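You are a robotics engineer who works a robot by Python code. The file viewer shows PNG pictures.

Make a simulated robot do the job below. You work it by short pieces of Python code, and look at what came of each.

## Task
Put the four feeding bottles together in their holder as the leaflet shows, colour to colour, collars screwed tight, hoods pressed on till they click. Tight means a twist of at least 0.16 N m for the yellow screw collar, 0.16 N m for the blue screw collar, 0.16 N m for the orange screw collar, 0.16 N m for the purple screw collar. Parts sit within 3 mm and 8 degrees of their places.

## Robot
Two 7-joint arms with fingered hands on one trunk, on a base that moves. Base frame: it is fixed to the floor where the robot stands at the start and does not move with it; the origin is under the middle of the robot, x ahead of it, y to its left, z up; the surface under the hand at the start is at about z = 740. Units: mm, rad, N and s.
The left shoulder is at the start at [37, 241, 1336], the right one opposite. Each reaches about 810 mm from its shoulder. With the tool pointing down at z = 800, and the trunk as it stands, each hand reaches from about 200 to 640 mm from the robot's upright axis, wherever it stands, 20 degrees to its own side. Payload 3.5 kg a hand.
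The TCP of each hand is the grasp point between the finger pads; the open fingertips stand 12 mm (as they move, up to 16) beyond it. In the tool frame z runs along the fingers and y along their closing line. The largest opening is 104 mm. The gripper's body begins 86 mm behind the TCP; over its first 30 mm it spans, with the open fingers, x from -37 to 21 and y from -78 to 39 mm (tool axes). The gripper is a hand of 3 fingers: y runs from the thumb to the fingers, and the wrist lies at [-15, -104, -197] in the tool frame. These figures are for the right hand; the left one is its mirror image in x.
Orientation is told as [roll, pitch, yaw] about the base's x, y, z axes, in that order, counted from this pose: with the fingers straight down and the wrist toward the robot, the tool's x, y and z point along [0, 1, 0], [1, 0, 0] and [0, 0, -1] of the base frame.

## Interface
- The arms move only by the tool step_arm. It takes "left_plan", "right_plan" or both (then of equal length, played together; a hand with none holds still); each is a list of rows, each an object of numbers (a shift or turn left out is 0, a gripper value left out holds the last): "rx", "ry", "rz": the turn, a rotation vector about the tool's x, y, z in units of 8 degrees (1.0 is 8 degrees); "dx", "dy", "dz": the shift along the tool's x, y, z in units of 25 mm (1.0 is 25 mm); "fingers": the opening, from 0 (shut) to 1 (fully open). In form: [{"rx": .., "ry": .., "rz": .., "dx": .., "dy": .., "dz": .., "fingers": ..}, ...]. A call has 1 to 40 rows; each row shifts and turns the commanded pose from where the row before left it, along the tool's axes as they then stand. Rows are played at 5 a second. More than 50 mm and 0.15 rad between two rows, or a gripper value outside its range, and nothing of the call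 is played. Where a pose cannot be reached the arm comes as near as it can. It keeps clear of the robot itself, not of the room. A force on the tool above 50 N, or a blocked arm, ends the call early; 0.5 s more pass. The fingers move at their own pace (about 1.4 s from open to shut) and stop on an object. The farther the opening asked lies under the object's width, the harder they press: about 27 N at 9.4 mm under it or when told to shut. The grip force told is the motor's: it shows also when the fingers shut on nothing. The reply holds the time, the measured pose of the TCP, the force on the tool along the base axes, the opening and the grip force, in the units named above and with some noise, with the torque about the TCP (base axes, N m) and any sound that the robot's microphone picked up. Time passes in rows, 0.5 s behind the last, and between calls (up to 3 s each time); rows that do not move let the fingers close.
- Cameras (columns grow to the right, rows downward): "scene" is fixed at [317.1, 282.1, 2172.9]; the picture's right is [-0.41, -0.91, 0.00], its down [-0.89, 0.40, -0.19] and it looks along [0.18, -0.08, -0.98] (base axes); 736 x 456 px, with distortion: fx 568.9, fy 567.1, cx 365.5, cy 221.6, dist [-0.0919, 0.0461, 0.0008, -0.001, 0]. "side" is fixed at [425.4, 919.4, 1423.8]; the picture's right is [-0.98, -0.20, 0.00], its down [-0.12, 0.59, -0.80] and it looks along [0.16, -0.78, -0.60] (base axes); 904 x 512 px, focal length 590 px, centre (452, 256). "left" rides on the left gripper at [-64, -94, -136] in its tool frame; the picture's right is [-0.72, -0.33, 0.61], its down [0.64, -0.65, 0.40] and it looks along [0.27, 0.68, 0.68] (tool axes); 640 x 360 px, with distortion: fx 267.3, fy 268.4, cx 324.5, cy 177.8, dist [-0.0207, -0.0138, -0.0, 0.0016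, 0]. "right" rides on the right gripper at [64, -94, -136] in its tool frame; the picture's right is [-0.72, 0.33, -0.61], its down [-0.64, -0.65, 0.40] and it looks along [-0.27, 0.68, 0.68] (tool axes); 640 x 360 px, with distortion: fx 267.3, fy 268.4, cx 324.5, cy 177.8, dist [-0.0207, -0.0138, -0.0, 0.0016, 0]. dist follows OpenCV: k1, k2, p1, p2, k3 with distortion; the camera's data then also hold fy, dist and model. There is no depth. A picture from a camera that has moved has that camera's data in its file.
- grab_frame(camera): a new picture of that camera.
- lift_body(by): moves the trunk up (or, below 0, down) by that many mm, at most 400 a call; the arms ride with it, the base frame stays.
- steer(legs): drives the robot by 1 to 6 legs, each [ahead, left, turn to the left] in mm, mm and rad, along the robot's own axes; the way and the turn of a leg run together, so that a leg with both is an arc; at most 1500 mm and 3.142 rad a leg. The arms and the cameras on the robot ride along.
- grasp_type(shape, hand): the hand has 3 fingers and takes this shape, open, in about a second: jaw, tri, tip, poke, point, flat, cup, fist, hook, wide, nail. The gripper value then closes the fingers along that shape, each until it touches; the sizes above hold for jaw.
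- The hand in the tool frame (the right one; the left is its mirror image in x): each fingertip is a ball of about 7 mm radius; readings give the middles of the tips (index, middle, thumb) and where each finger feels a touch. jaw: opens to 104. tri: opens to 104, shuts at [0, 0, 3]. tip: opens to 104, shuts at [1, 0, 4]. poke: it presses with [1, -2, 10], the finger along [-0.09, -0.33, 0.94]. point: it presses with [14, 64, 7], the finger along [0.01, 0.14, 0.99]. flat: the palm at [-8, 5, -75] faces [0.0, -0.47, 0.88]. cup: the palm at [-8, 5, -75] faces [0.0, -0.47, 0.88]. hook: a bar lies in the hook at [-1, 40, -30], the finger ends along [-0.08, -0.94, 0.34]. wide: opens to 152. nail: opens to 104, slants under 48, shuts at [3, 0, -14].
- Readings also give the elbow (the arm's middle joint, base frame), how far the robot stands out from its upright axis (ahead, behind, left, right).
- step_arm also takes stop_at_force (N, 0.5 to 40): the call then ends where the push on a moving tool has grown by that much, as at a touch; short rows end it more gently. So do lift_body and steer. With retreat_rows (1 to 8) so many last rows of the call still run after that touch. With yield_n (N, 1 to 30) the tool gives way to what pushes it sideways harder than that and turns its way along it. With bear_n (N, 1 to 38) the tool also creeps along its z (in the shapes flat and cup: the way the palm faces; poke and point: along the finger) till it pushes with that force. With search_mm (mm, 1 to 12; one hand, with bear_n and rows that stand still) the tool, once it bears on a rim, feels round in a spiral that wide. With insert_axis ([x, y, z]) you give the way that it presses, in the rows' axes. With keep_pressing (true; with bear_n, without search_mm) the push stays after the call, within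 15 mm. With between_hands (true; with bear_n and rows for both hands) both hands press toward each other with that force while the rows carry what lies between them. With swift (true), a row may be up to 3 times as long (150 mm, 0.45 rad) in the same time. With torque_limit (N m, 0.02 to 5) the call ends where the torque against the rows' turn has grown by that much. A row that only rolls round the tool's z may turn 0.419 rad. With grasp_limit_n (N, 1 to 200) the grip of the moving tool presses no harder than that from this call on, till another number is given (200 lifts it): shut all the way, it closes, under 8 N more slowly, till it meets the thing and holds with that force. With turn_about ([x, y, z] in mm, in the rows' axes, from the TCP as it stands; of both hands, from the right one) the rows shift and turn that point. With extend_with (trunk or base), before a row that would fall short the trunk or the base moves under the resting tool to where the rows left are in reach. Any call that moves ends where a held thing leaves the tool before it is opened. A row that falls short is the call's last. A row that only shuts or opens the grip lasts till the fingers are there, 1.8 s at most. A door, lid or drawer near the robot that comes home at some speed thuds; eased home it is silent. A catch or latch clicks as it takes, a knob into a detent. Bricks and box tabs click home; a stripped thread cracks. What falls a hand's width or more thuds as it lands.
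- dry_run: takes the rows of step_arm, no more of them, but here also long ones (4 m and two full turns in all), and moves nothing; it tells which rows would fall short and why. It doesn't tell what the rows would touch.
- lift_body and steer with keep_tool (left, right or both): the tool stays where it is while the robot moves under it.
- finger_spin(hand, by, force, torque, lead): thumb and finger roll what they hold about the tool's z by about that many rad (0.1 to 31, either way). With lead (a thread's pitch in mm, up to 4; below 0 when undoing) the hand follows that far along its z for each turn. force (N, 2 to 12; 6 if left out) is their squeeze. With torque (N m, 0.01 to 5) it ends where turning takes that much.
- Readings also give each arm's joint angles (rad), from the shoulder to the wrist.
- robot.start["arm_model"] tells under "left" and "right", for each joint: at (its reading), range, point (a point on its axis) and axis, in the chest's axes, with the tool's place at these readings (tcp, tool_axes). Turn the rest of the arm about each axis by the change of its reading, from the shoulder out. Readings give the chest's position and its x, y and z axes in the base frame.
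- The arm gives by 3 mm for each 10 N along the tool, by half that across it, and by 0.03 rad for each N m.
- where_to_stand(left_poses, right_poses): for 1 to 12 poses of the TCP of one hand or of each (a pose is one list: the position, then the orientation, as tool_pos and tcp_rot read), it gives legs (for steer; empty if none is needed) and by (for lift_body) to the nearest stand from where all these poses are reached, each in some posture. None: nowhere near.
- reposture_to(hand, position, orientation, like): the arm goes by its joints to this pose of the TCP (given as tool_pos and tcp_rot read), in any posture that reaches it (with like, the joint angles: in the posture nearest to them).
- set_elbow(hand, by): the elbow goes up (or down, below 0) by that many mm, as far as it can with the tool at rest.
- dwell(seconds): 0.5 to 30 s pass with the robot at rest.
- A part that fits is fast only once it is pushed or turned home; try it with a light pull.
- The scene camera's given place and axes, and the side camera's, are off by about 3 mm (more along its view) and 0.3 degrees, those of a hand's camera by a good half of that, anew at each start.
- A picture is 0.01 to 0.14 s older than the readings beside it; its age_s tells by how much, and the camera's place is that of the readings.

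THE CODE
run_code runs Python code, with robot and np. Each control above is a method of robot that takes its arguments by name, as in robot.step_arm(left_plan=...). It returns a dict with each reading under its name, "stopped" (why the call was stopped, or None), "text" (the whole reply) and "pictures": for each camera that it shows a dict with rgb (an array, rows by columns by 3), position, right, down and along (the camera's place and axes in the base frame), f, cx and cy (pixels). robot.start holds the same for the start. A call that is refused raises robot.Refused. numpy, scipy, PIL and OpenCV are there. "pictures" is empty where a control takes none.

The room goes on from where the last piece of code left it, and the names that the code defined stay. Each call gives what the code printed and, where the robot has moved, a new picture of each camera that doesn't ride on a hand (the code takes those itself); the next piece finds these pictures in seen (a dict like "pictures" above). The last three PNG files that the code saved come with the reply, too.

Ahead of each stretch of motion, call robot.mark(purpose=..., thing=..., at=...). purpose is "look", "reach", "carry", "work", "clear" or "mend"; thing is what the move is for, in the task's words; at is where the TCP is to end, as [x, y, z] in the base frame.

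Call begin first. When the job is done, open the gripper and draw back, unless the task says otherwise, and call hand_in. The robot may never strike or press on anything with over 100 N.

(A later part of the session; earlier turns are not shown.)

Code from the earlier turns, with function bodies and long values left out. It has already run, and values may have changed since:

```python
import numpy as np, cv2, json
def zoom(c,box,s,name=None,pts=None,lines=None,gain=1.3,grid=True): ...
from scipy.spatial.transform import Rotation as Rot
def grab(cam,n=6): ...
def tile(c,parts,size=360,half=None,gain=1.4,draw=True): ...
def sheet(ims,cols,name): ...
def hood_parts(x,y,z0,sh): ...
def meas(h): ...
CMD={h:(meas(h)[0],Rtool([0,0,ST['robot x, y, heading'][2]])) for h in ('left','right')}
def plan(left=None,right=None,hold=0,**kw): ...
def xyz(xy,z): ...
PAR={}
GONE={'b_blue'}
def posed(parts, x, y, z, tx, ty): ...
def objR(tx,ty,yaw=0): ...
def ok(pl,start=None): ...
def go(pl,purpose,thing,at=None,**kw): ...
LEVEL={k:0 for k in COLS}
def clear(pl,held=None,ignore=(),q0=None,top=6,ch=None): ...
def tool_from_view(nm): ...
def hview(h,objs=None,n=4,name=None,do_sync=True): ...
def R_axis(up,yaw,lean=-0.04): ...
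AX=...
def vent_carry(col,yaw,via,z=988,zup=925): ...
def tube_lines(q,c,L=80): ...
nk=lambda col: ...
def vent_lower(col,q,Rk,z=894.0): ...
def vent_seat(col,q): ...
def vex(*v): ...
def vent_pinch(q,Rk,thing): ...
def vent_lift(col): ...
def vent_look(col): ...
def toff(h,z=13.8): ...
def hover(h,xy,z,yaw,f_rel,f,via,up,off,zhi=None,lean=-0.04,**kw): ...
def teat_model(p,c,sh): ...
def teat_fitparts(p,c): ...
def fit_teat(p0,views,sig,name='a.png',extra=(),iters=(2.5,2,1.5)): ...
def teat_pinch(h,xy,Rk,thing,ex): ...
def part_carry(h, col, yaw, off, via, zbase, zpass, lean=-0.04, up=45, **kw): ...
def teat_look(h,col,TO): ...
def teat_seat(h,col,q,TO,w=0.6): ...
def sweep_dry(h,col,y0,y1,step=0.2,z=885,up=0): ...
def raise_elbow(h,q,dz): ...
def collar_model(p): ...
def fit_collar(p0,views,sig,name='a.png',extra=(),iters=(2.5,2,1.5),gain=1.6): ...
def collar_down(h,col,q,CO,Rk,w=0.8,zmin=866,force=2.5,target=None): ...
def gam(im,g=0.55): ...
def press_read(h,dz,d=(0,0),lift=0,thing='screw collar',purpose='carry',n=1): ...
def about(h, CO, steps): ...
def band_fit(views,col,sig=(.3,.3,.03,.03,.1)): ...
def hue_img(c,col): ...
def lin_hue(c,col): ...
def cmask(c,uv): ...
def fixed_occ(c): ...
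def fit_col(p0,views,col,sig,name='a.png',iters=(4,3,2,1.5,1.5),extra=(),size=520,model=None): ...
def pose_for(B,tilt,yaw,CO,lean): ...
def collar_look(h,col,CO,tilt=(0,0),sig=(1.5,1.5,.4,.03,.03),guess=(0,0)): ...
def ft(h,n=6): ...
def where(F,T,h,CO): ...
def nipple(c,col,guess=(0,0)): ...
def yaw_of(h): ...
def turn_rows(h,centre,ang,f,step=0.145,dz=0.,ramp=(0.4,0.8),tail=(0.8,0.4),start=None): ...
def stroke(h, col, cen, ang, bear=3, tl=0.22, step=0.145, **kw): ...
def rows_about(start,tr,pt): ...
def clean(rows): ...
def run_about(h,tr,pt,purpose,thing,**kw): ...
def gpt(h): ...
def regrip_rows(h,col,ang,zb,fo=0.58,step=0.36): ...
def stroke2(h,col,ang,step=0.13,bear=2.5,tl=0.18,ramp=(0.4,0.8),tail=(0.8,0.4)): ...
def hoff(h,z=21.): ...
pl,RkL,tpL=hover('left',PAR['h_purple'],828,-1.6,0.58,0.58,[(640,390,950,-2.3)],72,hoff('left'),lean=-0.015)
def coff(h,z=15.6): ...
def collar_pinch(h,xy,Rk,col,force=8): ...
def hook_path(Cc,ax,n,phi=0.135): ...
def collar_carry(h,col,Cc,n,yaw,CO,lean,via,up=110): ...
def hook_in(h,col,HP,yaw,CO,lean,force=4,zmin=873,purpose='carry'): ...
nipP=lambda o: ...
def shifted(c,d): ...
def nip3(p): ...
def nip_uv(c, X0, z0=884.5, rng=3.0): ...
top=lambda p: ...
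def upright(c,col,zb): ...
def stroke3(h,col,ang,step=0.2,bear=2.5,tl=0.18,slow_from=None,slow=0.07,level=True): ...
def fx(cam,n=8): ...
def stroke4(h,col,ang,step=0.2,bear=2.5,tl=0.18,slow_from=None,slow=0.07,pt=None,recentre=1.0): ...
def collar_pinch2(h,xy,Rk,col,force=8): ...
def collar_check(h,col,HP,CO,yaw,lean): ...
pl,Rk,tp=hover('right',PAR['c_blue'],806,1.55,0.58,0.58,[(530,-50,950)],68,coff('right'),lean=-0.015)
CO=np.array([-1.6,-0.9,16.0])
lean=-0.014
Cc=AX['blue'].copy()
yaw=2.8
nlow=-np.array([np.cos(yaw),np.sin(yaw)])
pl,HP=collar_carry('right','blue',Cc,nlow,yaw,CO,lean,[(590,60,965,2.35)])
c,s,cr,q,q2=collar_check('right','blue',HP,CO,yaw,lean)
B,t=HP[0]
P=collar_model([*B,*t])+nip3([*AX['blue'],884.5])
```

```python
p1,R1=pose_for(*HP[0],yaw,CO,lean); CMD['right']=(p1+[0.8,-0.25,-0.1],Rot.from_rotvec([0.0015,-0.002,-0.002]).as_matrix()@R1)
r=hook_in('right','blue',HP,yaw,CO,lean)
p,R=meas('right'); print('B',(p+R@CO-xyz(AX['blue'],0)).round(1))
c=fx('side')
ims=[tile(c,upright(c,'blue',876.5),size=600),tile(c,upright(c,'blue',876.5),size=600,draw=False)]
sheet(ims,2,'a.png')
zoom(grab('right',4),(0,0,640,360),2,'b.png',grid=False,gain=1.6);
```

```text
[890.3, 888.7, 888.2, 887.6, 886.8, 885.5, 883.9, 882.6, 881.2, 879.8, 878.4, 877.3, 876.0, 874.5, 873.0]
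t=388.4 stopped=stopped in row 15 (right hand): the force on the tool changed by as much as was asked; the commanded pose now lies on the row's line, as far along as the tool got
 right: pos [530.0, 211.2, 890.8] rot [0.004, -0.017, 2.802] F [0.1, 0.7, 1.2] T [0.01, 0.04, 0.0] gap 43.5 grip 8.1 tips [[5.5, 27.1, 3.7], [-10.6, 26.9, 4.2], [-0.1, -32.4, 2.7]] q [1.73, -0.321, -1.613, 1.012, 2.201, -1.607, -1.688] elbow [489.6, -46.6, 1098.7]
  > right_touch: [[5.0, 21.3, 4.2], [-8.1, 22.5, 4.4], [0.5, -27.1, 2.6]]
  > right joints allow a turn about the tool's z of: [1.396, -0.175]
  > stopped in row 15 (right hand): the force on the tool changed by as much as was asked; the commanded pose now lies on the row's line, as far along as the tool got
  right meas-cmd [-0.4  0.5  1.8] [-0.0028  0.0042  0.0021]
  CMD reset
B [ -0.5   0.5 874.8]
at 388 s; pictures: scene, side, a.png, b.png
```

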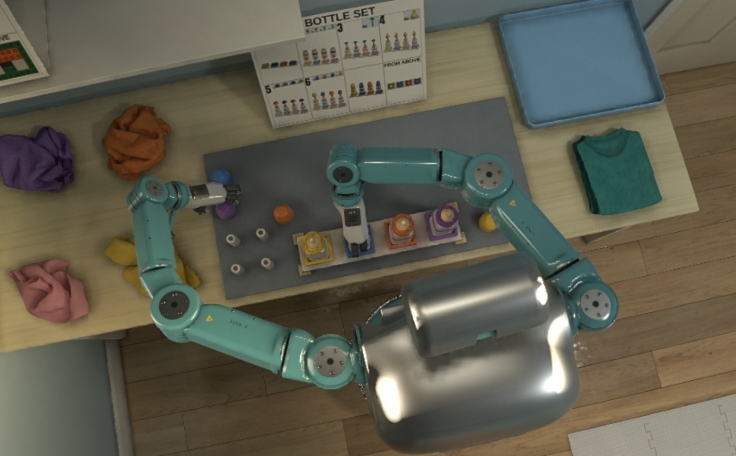

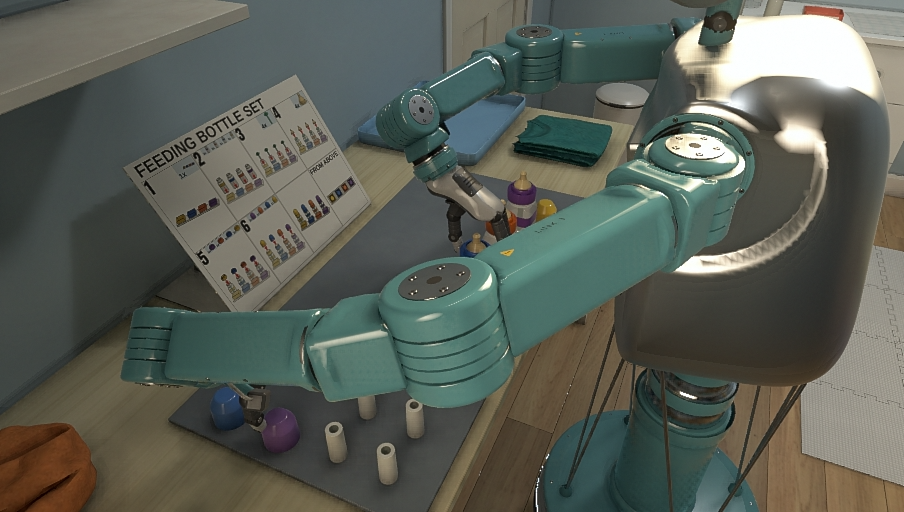

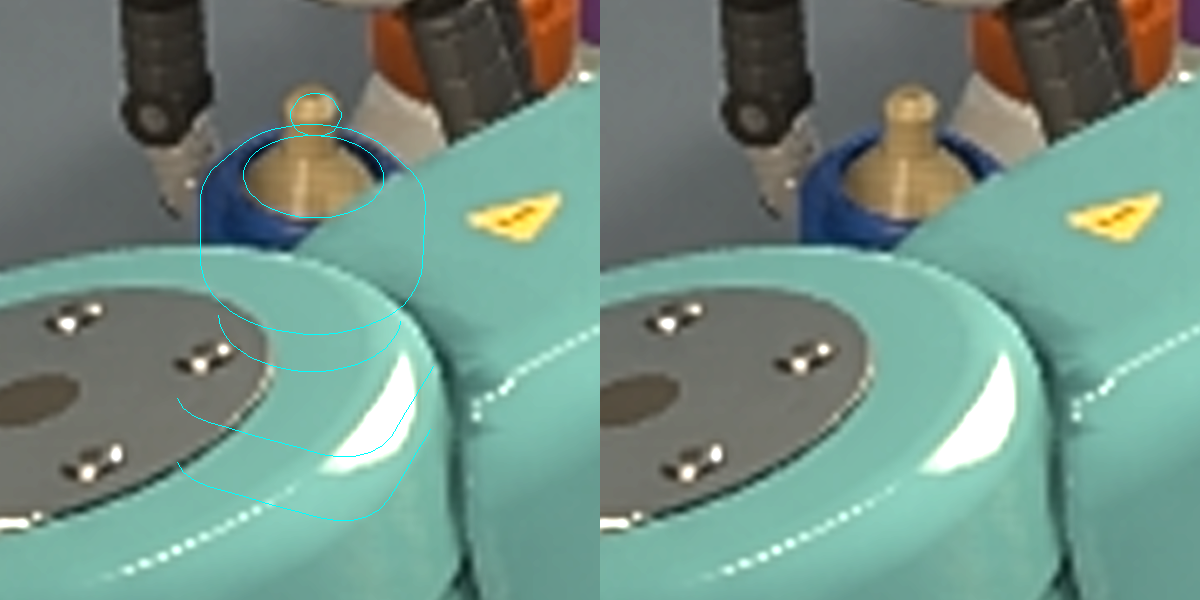

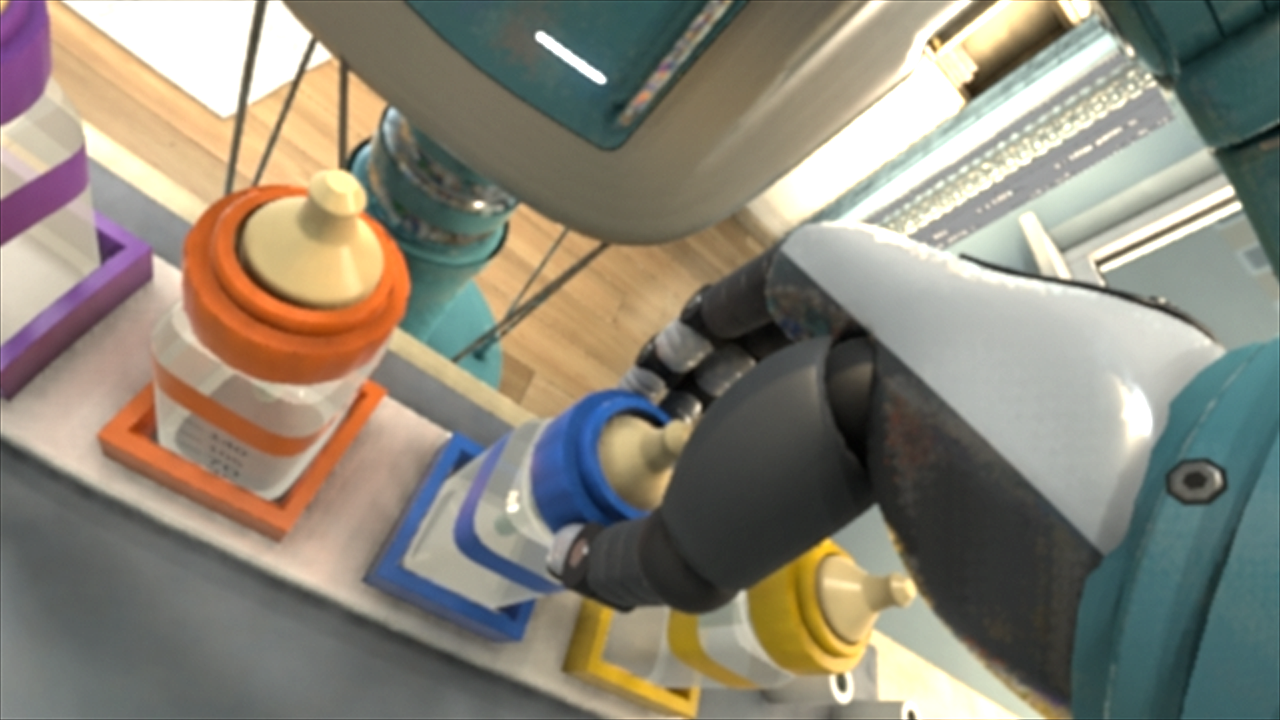

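```python
def max_turn(h,col,angs):
    for a_ in angs:
        tr=turn_rows(h,AX[col],a_,0.0,step=0.14,dz=-3)
        if ok({h:tr}): return a_,tr
a_,tr=max_turn('right','blue',(-3.6,-3.45,-3.35,-3.25,-3.15,-3.0)); print(a_); clear({'right':tr},held=(26,17,44),ignore=('A_blue',))
r=stroke4('right','blue',a_+0.03,step=0.2,tl=0.2,pt=(-1.8,-0.9,0),bear=2.5,recentre=0.5)
c=fx('side')
ims=[tile(c,upright(c,'blue',874.3),size=600),tile(c,upright(c,'blue',874.3),size=600,draw=False)]
sheet(ims,2,'a.png')
```

```text
DRY: right hand would fall short: row 26, 27 (row 26: joint 2, 6 at its end (1 is at the shoulder); short by 1.0 mm and 0.07 rad; no clear posture reaches the last pose from here; it does with the base 0.0 mm ahead and 100.0 to the left; it does with the tool turned by [0.192, 0.175, 0.0] rad about the base axes; with extend_with the robot looks for a place from which the rows are in reach)
-3.45
right rows 27 ikerr 9.7 end q [ 1.73 -0.4  -1.65  1.64  1.08 -2.01  2.39] elbow [ 483.  -23. 1100.] min elbow z 1097
    [('fing', 'A_yellow', 30, 8), ('thumb', 'A_orange', 37, 10), ('tip', 'A_yellow', 38, 8), ('tip', 'A_orange', 42, 10), ('held', 'A_yellow', 44, 17), ('held', 'A_orange', 46, 0)]
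e0 [ 0.12 -0.63  0.  ]
t=392.8 stopped=None
 right: pos [534.1, 212.6, 890.2] rot [0.001, -0.003, -0.566] F [0.0, -0.2, 1.9] T [-0.03, -0.04, 0.05] gap 43.2 grip 8.4 tips [[5.5, 27.1, 3.7], [-10.6, 26.9, 4.2], [1.5, -31.8, 3.2]] q [1.888, -0.428, -1.723, 1.641, 1.218, -1.848, 2.382] elbow [484.4, -17.1, 1141.0]
  > right_touch: [[4.9, 22.3, 4.0], [-8.2, 21.9, 4.2], [0.2, -27.0, 2.6]]
  > right hand out of reach, approached as far as the arm can: row 19 (row 19: joint 2, 6 at its end (1 is at the shoulder); short by 0.0 mm and 0.035 rad)
  > right joints allow a turn about the tool's z of: [0.0, -3.491]
  meas-cmd [ 0.8 -0.6 -0.6] [-0.0008 -0.003   0.052 ]
20 rows; turned -3.37 of -3.42, in all -3.37 B [  0.9  -0.4 874.7]
at 393 s; pictures: scene, side, a.png
```

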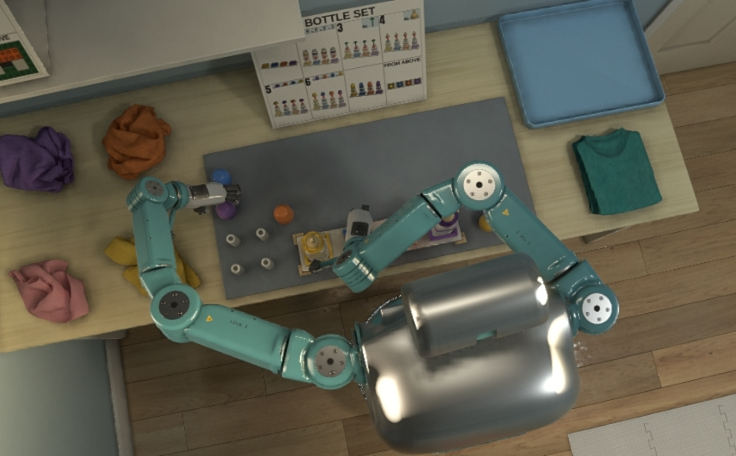

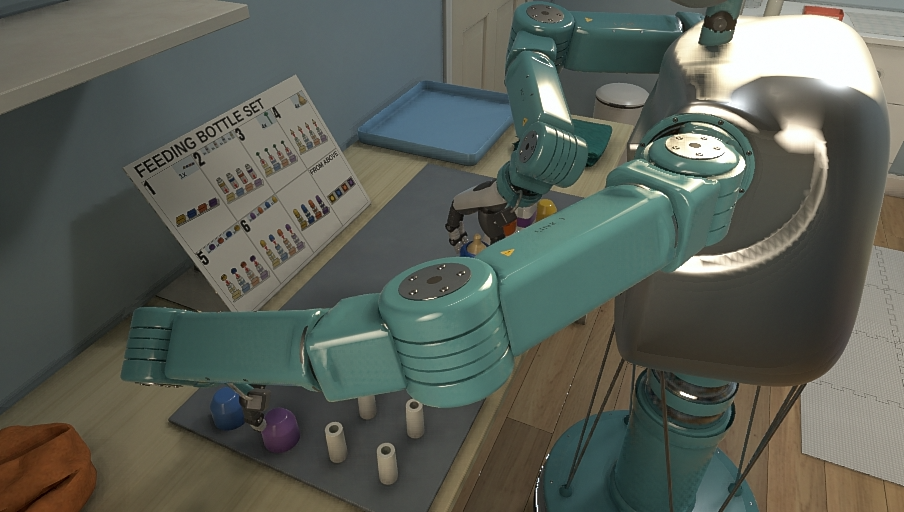

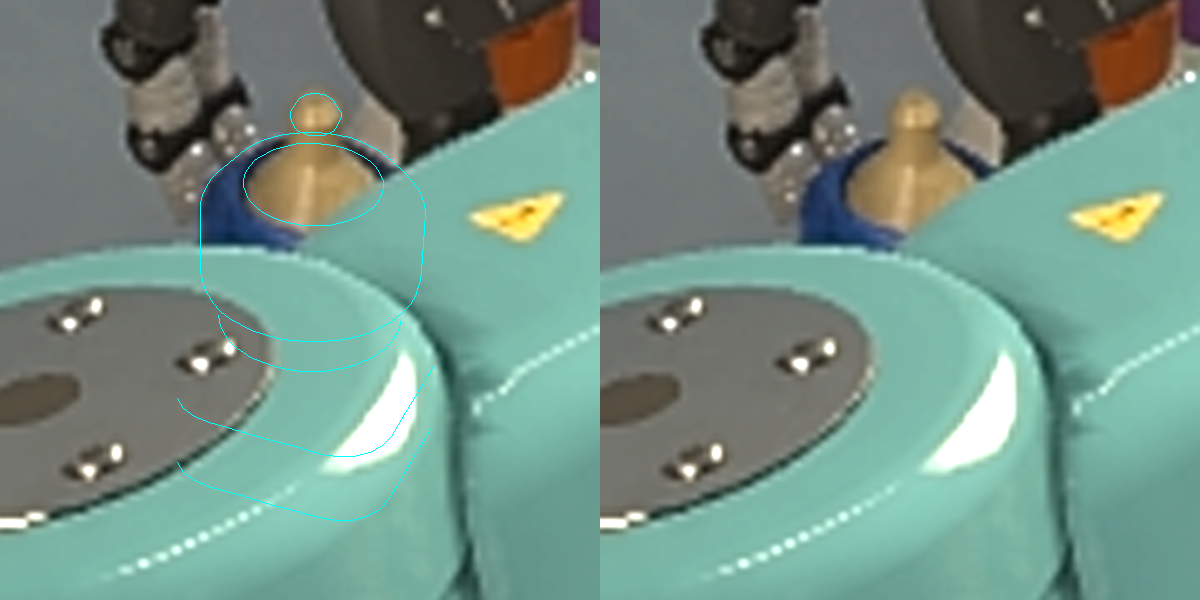

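```python
def regrip_stroke(h,col,angs,zb,**kw):
    for a_ in angs:
        tr=regrip_rows(h,col,a_,zb)
        if ok({h:tr}): break
    print(a_,len(tr))
    r=run_about(h,tr,gpt(h),'work','%s screw collar'%col,grasp_limit_n=9)
    p,R=meas(h); pt=R.T@(xyz(AX[col],p[2])-p); print(yaw_of(h),pt.round(2))
    pt=0.6*pt+0.4*np.array([-3.2,-0.6,0]); pt[2]=0
    if not r['stopped'] and np.linalg.norm(pt[:2]-[-3.2,-0.6])<2.0:
        r=stroke4(h,col,-(a_-0.05),step=0.2,pt=pt,bear=2.0,recentre=0.6,**kw)
    return r
r=regrip_stroke('right','blue',(3.4,3.3,3.2),873.9,tl=0.18)
c=fx('side')
ims=[tile(c,upright(c,'blue',872.1),size=600),tile(c,upright(c,'blue',872.1),size=600,draw=False)]
sheet(ims,2,'a.png')
```

```text
3.4 15
t=398.2 stopped=None
 right: pos [529.9, 209.3, 888.1] rot [-0.002, 0.002, 2.834] F [-0.5, -0.2, -0.5] T [0.01, 0.02, -0.01] gap 43.8 grip 8.7 tips [[5.8, 27.7, 4.2], [-10.5, 29.1, 3.8], [0.0, -29.6, 2.4]] q [1.669, -0.323, -1.531, 1.023, 2.084, -1.66, -1.681] elbow [485.4, -48.3, 1085.9]
  > right_touch: [[5.2, 22.9, 3.5], [-10.1, 22.8, 3.9], [-0.4, -24.7, 2.9]]
  > right joints allow a turn about the tool's z of: [3.316, -0.175]
  meas-cmd [-0.1 -0.2 -1.5] [ 0.0013 -0.0025  0.    ]
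2.8340004200001343 [-3.05 -0.78  0.01]
e0 [ 0.01 -0.25  0.  ]
t=402.4 stopped=None
 right: pos [532.0, 214.8, 886.2] rot [0.001, 0.004, -0.514] F [1.6, -1.4, 2.6] T [-0.03, -0.1, 0.05] gap 41.9 grip 9.7 tips [[5.8, 27.7, 4.2], [-10.5, 27.6, 4.0], [1.3, -30.2, 2.6]] q [1.641, -0.398, -1.604, 1.66, 0.948, -2.033, 2.225] elbow [480.8, -22.2, 1076.8]
  > right_touch: [[4.1, 23.0, 3.4], [-9.0, 22.9, 4.3], [-0.7, -25.1, 3.1]]
  > right joints allow a turn about the tool's z of: [0.0, -3.316]
  meas-cmd [-1.7  0.4 -3. ] [0.0028 0.003  0.002 ]
19 rows; turned -3.35 of -3.35, in all -6.72 B [ -1.8   0.5 870.7]
at 402 s; pictures: scene, side, a.png
```

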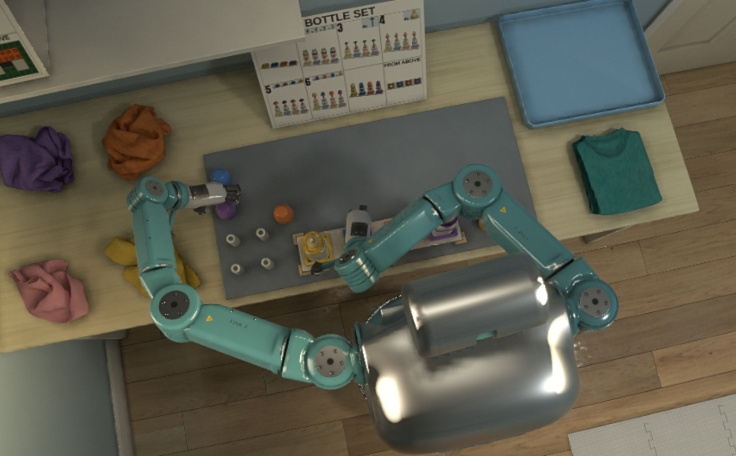

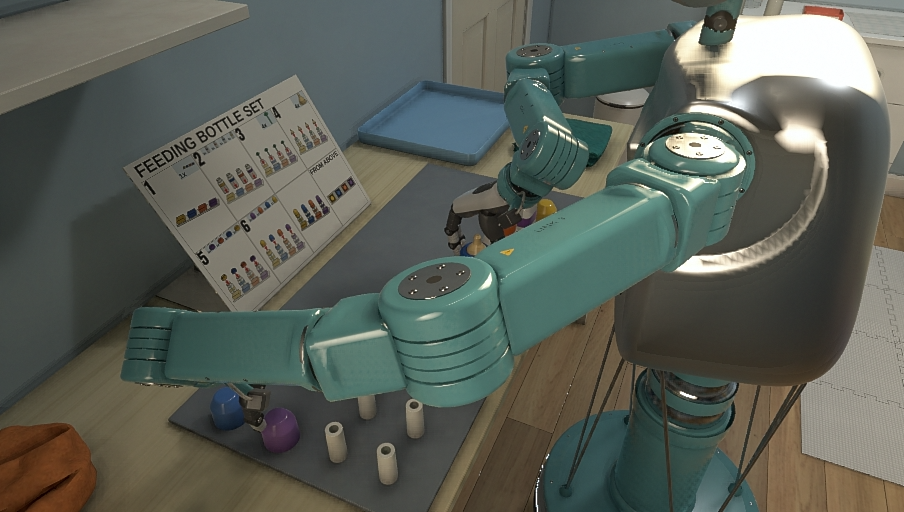

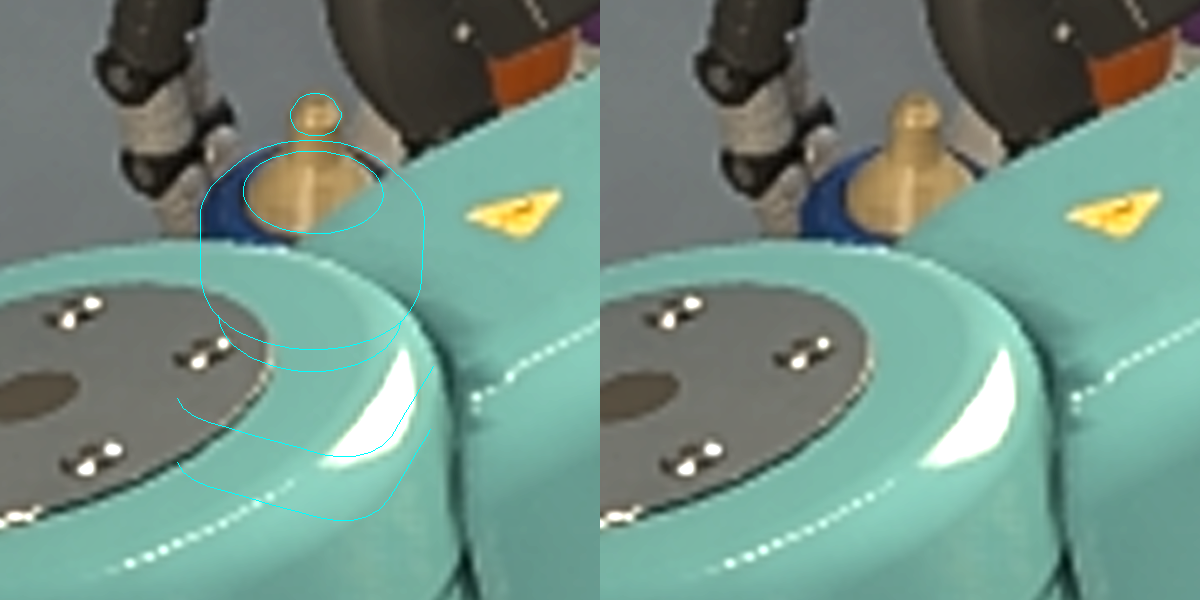

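```python
r=regrip_stroke('right','blue',(3.35,3.3,3.2),872.3,tl=0.16,slow_from=2.05,slow=0.08)
c=fx('side')
ims=[tile(c,upright(c,'blue',870.3),size=600),tile(c,upright(c,'blue',870.3),size=600,draw=False)]
sheet(ims,2,'a.png')
```

```text
3.35 15
t=407.9 stopped=None
 right: pos [530.1, 210.7, 887.3] rot [0.0, 0.003, 2.833] F [-0.6, -0.4, 0.5] T [-0.04, 0.05, 0.03] gap 42.9 grip 9.3 tips [[5.8, 27.7, 4.2], [-11.3, 26.8, 4.4], [0.9, -32.0, 3.5]] q [1.667, -0.328, -1.541, 1.009, 2.086, -1.658, -1.688] elbow [487.1, -43.8, 1088.0]
  > right_touch: [[5.4, 22.5, 3.1], [-9.3, 22.1, 4.0], [0.5, -26.2, 3.1]]
  > right joints allow a turn about the tool's z of: [3.316, -0.175]
  meas-cmd [ 0.1  1.2 -0.7] [-0.0009 -0.0029 -0.003 ]
2.8351000010395007 [-1.66 -1.01  0.  ]
e0 [0.07 0.17 0.  ]
t=412.6 stopped=stopped in row 20 (right hand): the torque grew by the amount asked; the commanded pose is now the measured one
 right: pos [532.7, 214.8, 886.5] rot [0.0, 0.0, 0.192] F [-0.1, -1.5, 1.7] T [-0.01, -0.01, 0.05] gap 41.8 grip 8.7 tips [[5.9, 26.7, 3.8], [-11.3, 26.8, 4.4], [1.3, -31.0, 3.0]] q [1.714, -0.166, -1.653, 1.939, 0.848, -1.613, 1.7] elbow [492.9, -90.8, 1096.1]
  > right_touch: [[5.9, 23.0, 3.9], [-9.0, 21.7, 4.2], [1.9, -26.1, 3.2]]
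  > right joints allow a turn about the tool's z of: [0.698, -2.618]
  > stopped in row 20 (right hand): the torque grew by the amount asked; the commanded pose is now the measured one
  meas-cmd [-0.6  1.2 -1.3] [0.     0.     0.6569]
28 rows; turned -2.64 of -3.30, in all -9.36 B [  0.7   0.4 871. ]
at 413 s; pictures: scene, side, a.png
```

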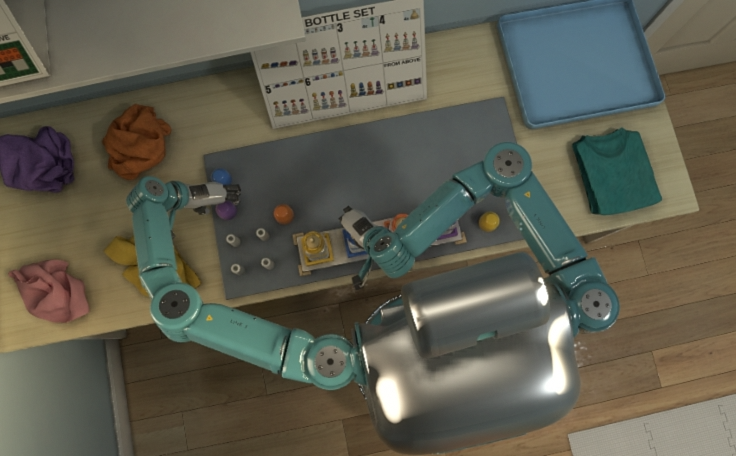

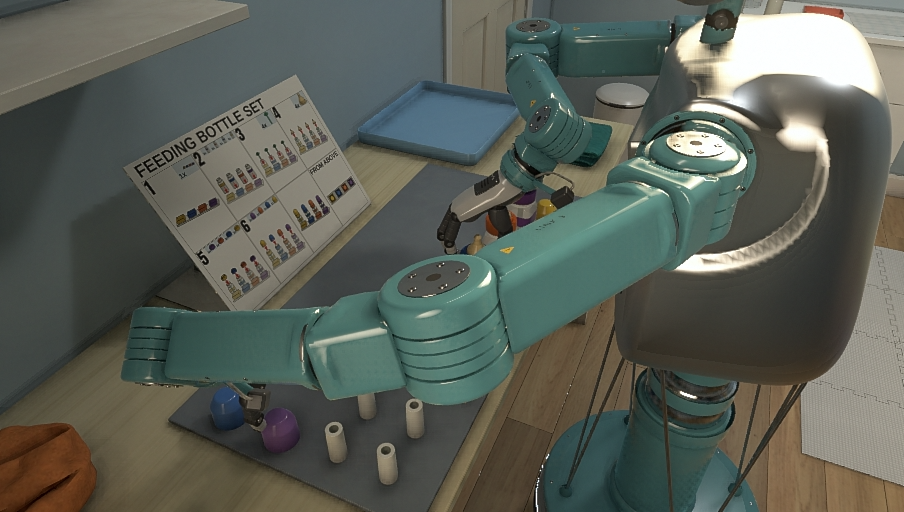

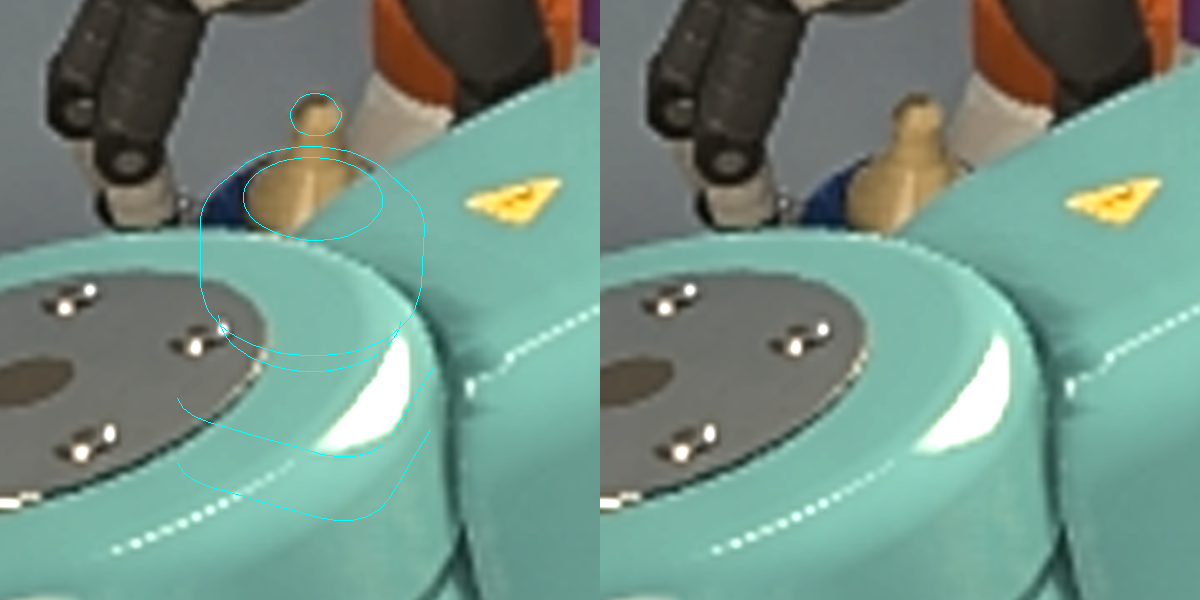

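```python
r=stroke2('right','blue',-0.24,step=0.03,bear=None,tl=0.27,ramp=(),tail=())
F,T=ft('right',1)
```

```text
t=415.6 stopped=None
 right: pos [533.3, 214.0, 886.5] rot [-0.003, 0.001, -0.037] F [-1.1, -1.4, 0.0] T [0.03, 0.08, 0.29] gap 42.1 grip 9.4 tips [[5.9, 26.7, 3.8], [-11.3, 26.8, 4.4], [-1.0, -32.3, 4.0]] q [1.665, -0.244, -1.623, 1.868, 0.846, -1.796, 1.859] elbow [491.9, -69.2, 1085.3]
  > right_touch: [[5.0, 22.7, 4.1], [-9.4, 22.0, 3.2], [-0.3, -27.1, 3.9]]
  > right joints allow a turn about the tool's z of: [0.349, -2.967]
  meas-cmd [-0.1 -0.7  0. ] [-0.003   0.0011  0.011 ]
turned -0.24 of -0.24, in all -9.60
F [-1.13 -0.21  0.19] [0.2] T [-0.02  0.09  0.28] sd [0. 0. 0.] t 416.1
at 416 s; pictures: scene, side
```

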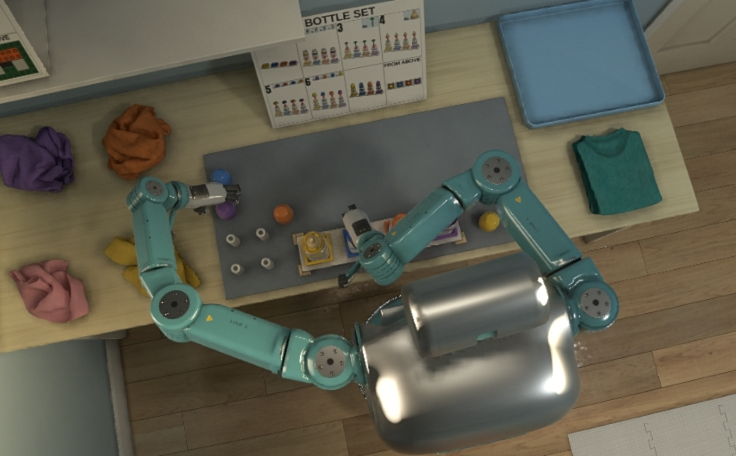

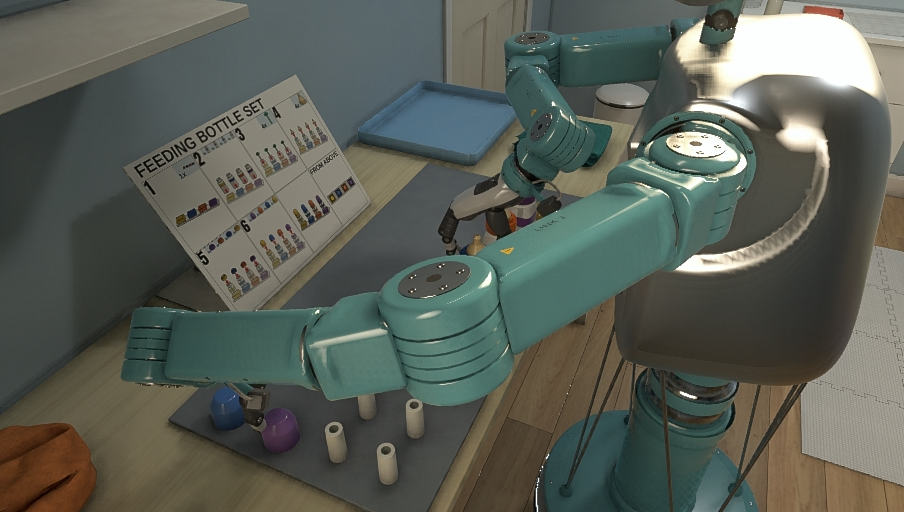

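```python
LEVEL['blue']=4
for yw in [1.1,1.4,1.7]:
    pl,Rk,tp=hover('right',PAR['h_yellow'],826,yw,0.58,0.58,[(540,110,962,0.5),(490,-70,950,yw*0.85)],68,hoff('right',19),lean=-0.015,zhi=885)
    pl2={'right':pl['right']+[(tp+[0,0,24],Rk,0.58),(tp,Rk,0.58)]}
    print(yw); qe=clear(pl2,top=8); print(ok(pl2))
```

```text
1.1
right rows 20 ikerr 0.3 end q [ 1.17  1.29 -1.55  2.33  1.26 -0.65 -0.33] elbow [ 221. -401. 1055.] min elbow z 1055
    [('tip', 'A_blue', 2, 0), ('tip', 'h_yellow', 4, 18), ('thumb', 'A_blue', 6, 0), ('thumb', 'h_yellow', 7, 19), ('fing', 'h_yellow', 12, 19), ('fing', 'A_blue', 13, 0), ('tip', 'A_purple', 13, 9), ('tip', 'A_orange', 17, 6)]
True
1.4
right rows 20 ikerr 0.3 end q [ 1.17  1.22 -1.48  2.22  1.59 -0.8  -0.82] elbow [ 239. -397. 1046.] min elbow z 1046
    [('tip', 'A_blue', 2, 0), ('tip', 'h_yellow', 4, 18), ('thumb', 'A_blue', 6, 0), ('thumb', 'h_yellow', 7, 19), ('fing', 'h_yellow', 12, 19), ('fing', 'A_blue', 13, 0), ('tip', 'A_purple', 14, 9), ('tip', 'A_orange', 16, 6)]
True
1.7
right rows 22 ikerr 0.2 end q [ 1.17  1.13 -1.42  2.12  1.75 -1.01 -1.15] elbow [ 262. -389. 1034.] min elbow z 1034
    [('tip', 'A_blue', 2, 0), ('tip', 'h_yellow', 4, 20), ('thumb', 'A_blue', 6, 0), ('thumb', 'h_yellow', 7, 21), ('tip', 'A_purple', 8, 13), ('fing', 'h_yellow', 12, 21), ('fing', 'A_blue', 13, 0), ('tip', 'A_orange', 17, 6)]
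True
at 416 s; pictures: scene, side
```

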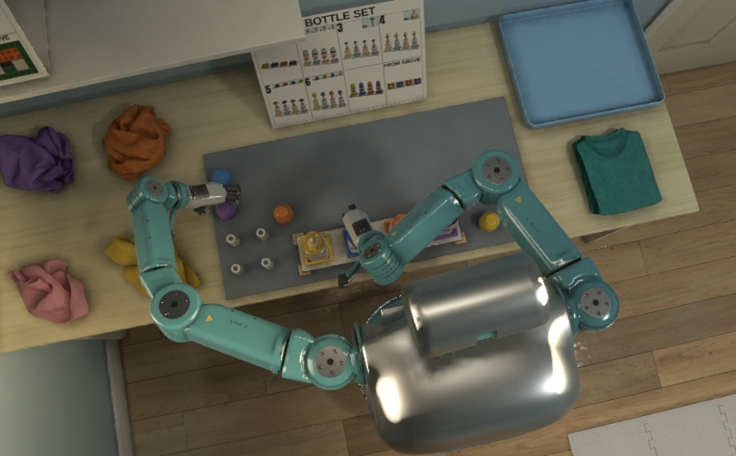

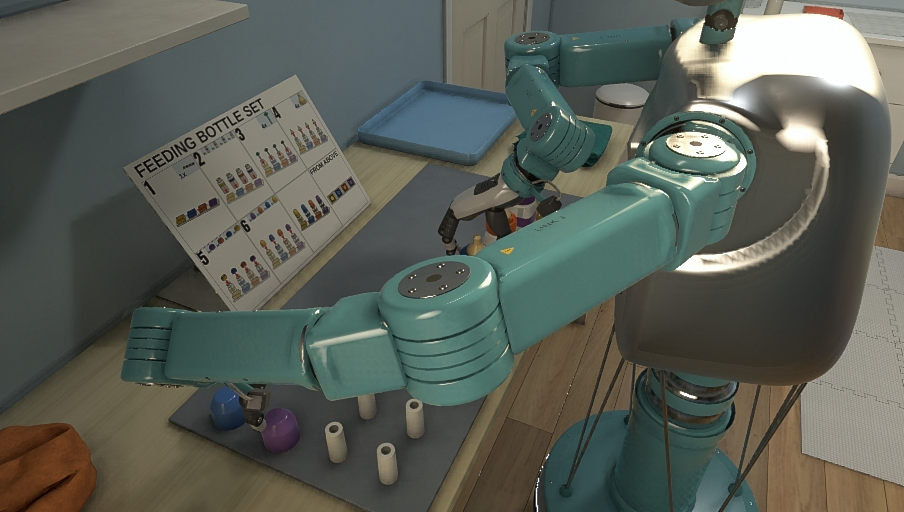

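```python
pl,Rk,tp=hover('right',PAR['h_yellow'],826,1.15,0.58,0.58,[(545,110,968,0.45),(485,-75,958,1.0)],72,hoff('right',19),lean=-0.015,zhi=885)
clear(pl,top=6)
r=go(pl,'reach','yellow hood',at=tp)
HM=lambda p: posed(hood_parts(p[0],p[1],p[2],PAR['hsh']),*p[:5])
def hood_see(h,col,name='a.png'):
    c,nm=hview(h,n=6,objs=vex('h_'+col),do_sync=False)
    q=fit_col([*PAR['h_'+col],749.3,0,0],[c],col,(2.5,2.5,.2,.003,.003),model=HM,name=name); pv,Rv=tool_from_view(nm)
    d=(q[:3]-pv)-(xyz(PAR['h_'+col],749.3)-CMD[h][0])
    print(q.round(2),'view-cmd',(pv-CMD[h][0]).round(2),'meas-cmd',(meas(h)[0]-CMD[h][0]).round(2),'rel corr',d.round(2)); return d
dR=hood_see('right','yellow'); dL=hood_see('left','purple','b.png')
```

```text
right rows 18 ikerr 0.2 end q [ 1.25  1.34 -1.42  2.41  1.46 -0.79 -0.39] elbow [ 214. -405. 1073.] min elbow z 1073
    [('tip', 'A_blue', 2, 0), ('thumb', 'A_blue', 6, 0), ('fing', 'A_blue', 13, 0), ('palm', 'A_blue', 17, 0), ('tip', 'A_purple', 20, 9), ('tip', 'h_yellow', 22, 17)]
t=421.0 stopped=None
 right: pos [437.8, -108.3, 824.4] rot [-0.002, -0.015, 1.148] F [-0.8, -0.3, 0.6] T [0.01, -0.02, -0.01] gap 60.3 grip 0.1 tips [[5.8, 37.3, 3.9], [-11.8, 38.0, 4.4], [0.2, -37.5, 3.2]] q [1.328, 1.339, -1.515, 2.41, 1.449, -0.768, -0.38] elbow [214.2, -404.1, 1076.8]
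  > right joints allow a turn about the tool's z of: [0.175, -3.84]
  right meas-cmd [-3.3  0.8 -1.6] [-0.0008 -0.0018 -0.002 ]
right113 261 mad 0.27 [ 0.06 -0.08  0.04] [-0.1 -0.6 -0.6]
[ 443.48 -110.71  749.16   -0.     -0.  ] view-cmd [-0.99  0.35 -2.08] meas-cmd [-2.29  0.54 -1.12] rel corr [ 1.05 -0.37  1.94]
left114 186 mad 0.22 [-0.67 -0.84 -0.58] [ 2.1 -0.5 -0.2]
[747.04 487.21 749.1   -0.     0.  ] view-cmd [-0.21 -0.33  0.28] meas-cmd [-0.41  0.28  0.94] rel corr [ 0.22  0.61 -0.48]
at 421 s; pictures: scene, side, a.png, b.png
```

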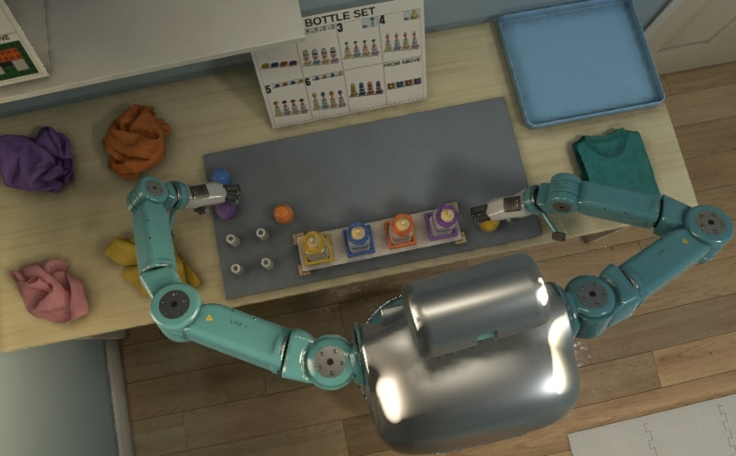

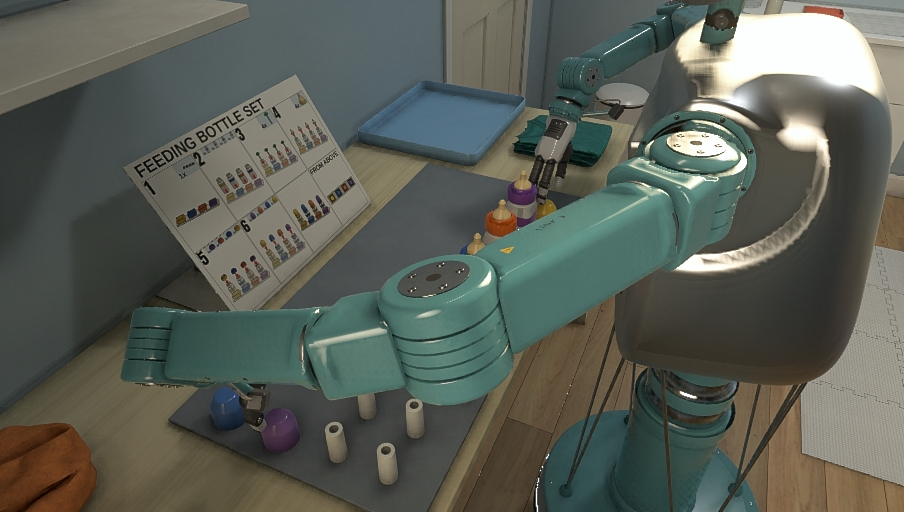

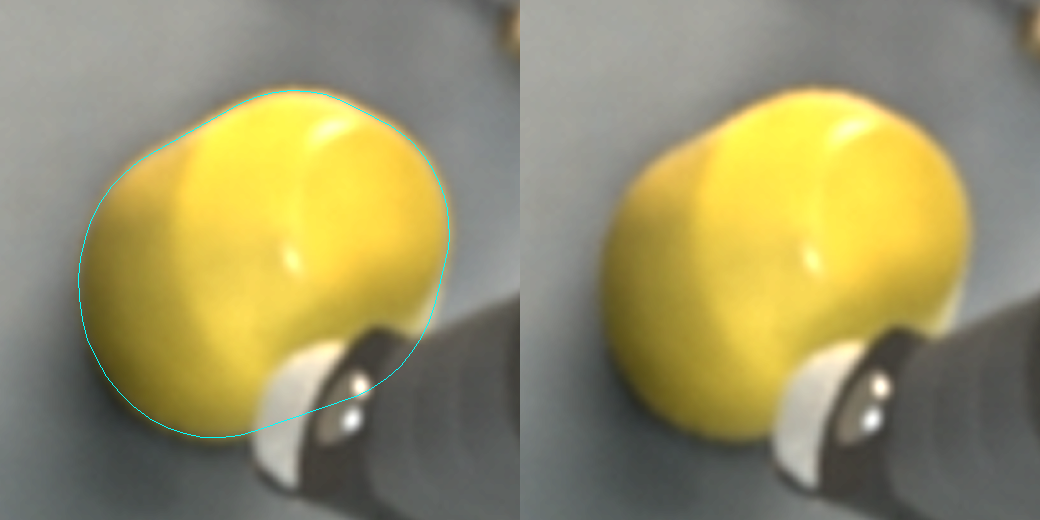

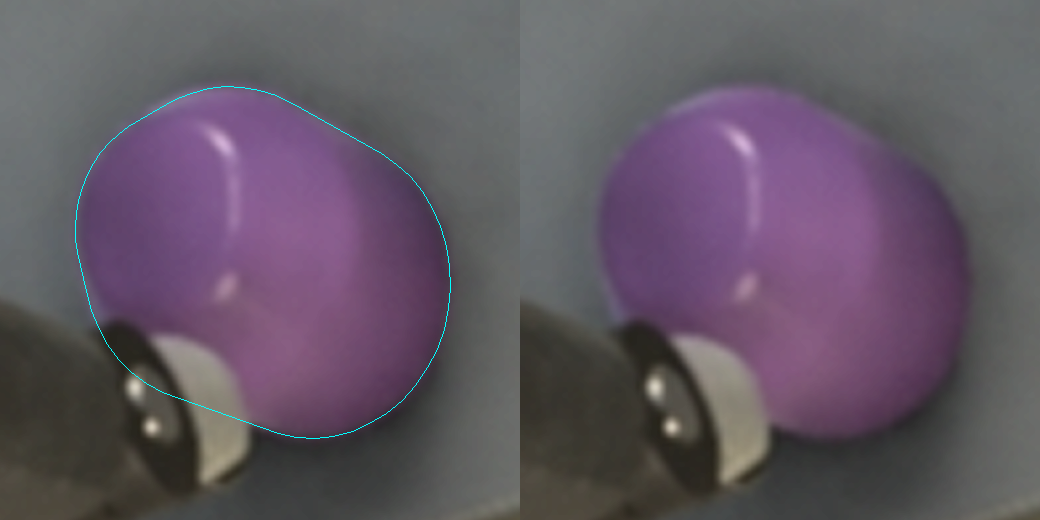

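```python
print(RkL.round(3))
RkR=Rk; RkL=R_axis([0,0,1],-1.6,-0.015)
tpR=xyz(PAR['h_yellow']+[1.3,-0.4],749.3+1.2)-RkR@hoff('right',19)
tpL=xyz(PAR['h_purple']+[0.2,0.4],749.3-0.4)-RkL@hoff('left',19)
pl=plan(right=[(tpR+[0,0,30],RkR,0.58),(tpR,RkR,0.58)],left=[(tpL+[0,0,30],RkL,0.58),(tpL,RkL,0.58)],acc=8,vend=3,blend=6)
for h in pl: pl[h]+=[(pl[h][-1][0],pl[h][-1][1],0.0)]*2
clear(pl)
r=go(pl,'reach','yellow hood and purple hood',at=tpR,grasp_limit_n=16)
def hood_inhand(h,col,name='a.png'):
    c,nm=hview(h,n=6,objs=vex('h_'+col),do_sync=False)
    pv,Rv=tool_from_view(nm); e=pv+Rv@hoff(h,19)
    q=fit_col([*e[:2],749.3,0,0],[c],col,(1.5,1.5,.2,.004,.004),model=HM,name=name); print(q.round(3),'view-cmd',(pv-CMD[h][0]).round(2),'in tool',(Rv.T@(q[:3]-pv)).round(2),(Rv.T@objR(q[3],q[4])[:,2]).round(3),'kin z',round(meas(h)[0][2]-749.3,1)); return q
q=hood_inhand('right','yellow'); q=hood_inhand('left','purple','b.png')
```

```text
[[ 1.    -0.029 -0.   ]
 [-0.029 -0.999 -0.015]
 [ 0.     0.015 -1.   ]]
left rows 8 ikerr 0.3 end q [ 1.56  1.09 -1.85  0.95  2.49 -1.22 -1.83] elbow [ 507.  578. 1076.] min elbow z 1076
    [('tip', 'h_purple', 0, 6), ('thumb', 'h_purple', 4, 6), ('fing', 'h_purple', 8, 6), ('palm', 'h_purple', 34, 5), ('fing', 'h_blue', 42, 6), ('tip', 'h_blue', 44, 6)]
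right rows 8 ikerr 0.1 end q [ 1.22  1.28 -1.59  2.3   1.34 -0.66 -0.44] elbow [ 225. -400. 1058.] min elbow z 1058
    [('tip', 'h_yellow', 0, 6), ('thumb', 'h_yellow', 3, 6), ('fing', 'h_yellow', 9, 6), ('fing', 'p_3', 24, 5), ('fing', 'A_purple', 29, 2), ('tip', 'p_3', 34, 3)]
t=424.1 stopped=None
 left: pos [745.0, 486.6, 767.7] rot [-0.002, -0.017, -1.598] F [0.7, 0.0, -0.8] T [0.01, 0.02, -0.01] gap 38.8 grip 15.9 tips [[-6.3, 26.6, 4.0], [10.9, 26.2, 3.8], [0.6, -29.1, 3.1]] q [1.546, 1.091, -1.815, 0.944, 2.466, -1.229, -1.826] elbow [504.7, 580.5, 1077.8]
 right: pos [442.3, -107.9, 768.6] rot [-0.001, -0.013, 1.145] F [0.6, -0.5, 0.4] T [0.01, 0.01, 0.02] gap 39.7 grip 16.0 tips [[7.3, 26.0, 4.3], [-10.8, 27.4, 3.9], [0.1, -28.2, 3.1]] q [1.274, 1.272, -1.649, 2.306, 1.323, -0.639, -0.403] elbow [227.0, -399.6, 1061.7]
  > left_mean force: [-0.02, -0.02, 0.18]
  > left_touch: [[-4.1, 20.9, 3.8], [8.8, 20.9, 4.4], [-0.8, -24.4, 2.8]]
  > right_mean force: [0.03, -0.1, 0.13]
  > right_touch: [[5.8, 20.5, 4.2], [-10.2, 22.4, 4.4], [-0.8, -23.2, 3.1]]
  > left joints allow a turn about the tool's z of: [0.698, -0.873]
  > right joints allow a turn about the tool's z of: [0.524, -4.014]
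  left meas-cmd [ 0.6 -0.3 -0.2] [-0.0019  0.0021  0.002 ]
  right meas-cmd [-0.1  1.6 -0.9] [-0.0022 -0.0001 -0.005 ]
right115 215 mad 0.32 [-0.46  1.   -0.08] [-0.2 -0.4  0.1]
[ 444.895 -109.478  749.352    0.001   -0.001] view-cmd [-1.16  0.41 -1.05] in tool [-3.74  0.45 18.84] [-0.002  0.014 -1.   ] kin z 19.3
left116 114 mad 0.28 [ 0.03 -0.77 -0.67] [ 1.9  0.2 -0.7]
[747.02  487.621 749.307   0.001   0.   ] view-cmd [-0.09 -0.08  0.64] in tool [ 2.54 -1.29 19.16] [-0.001  0.016 -1.   ] kin z 18.4
at 424 s; pictures: scene, side, a.png, b.png
```

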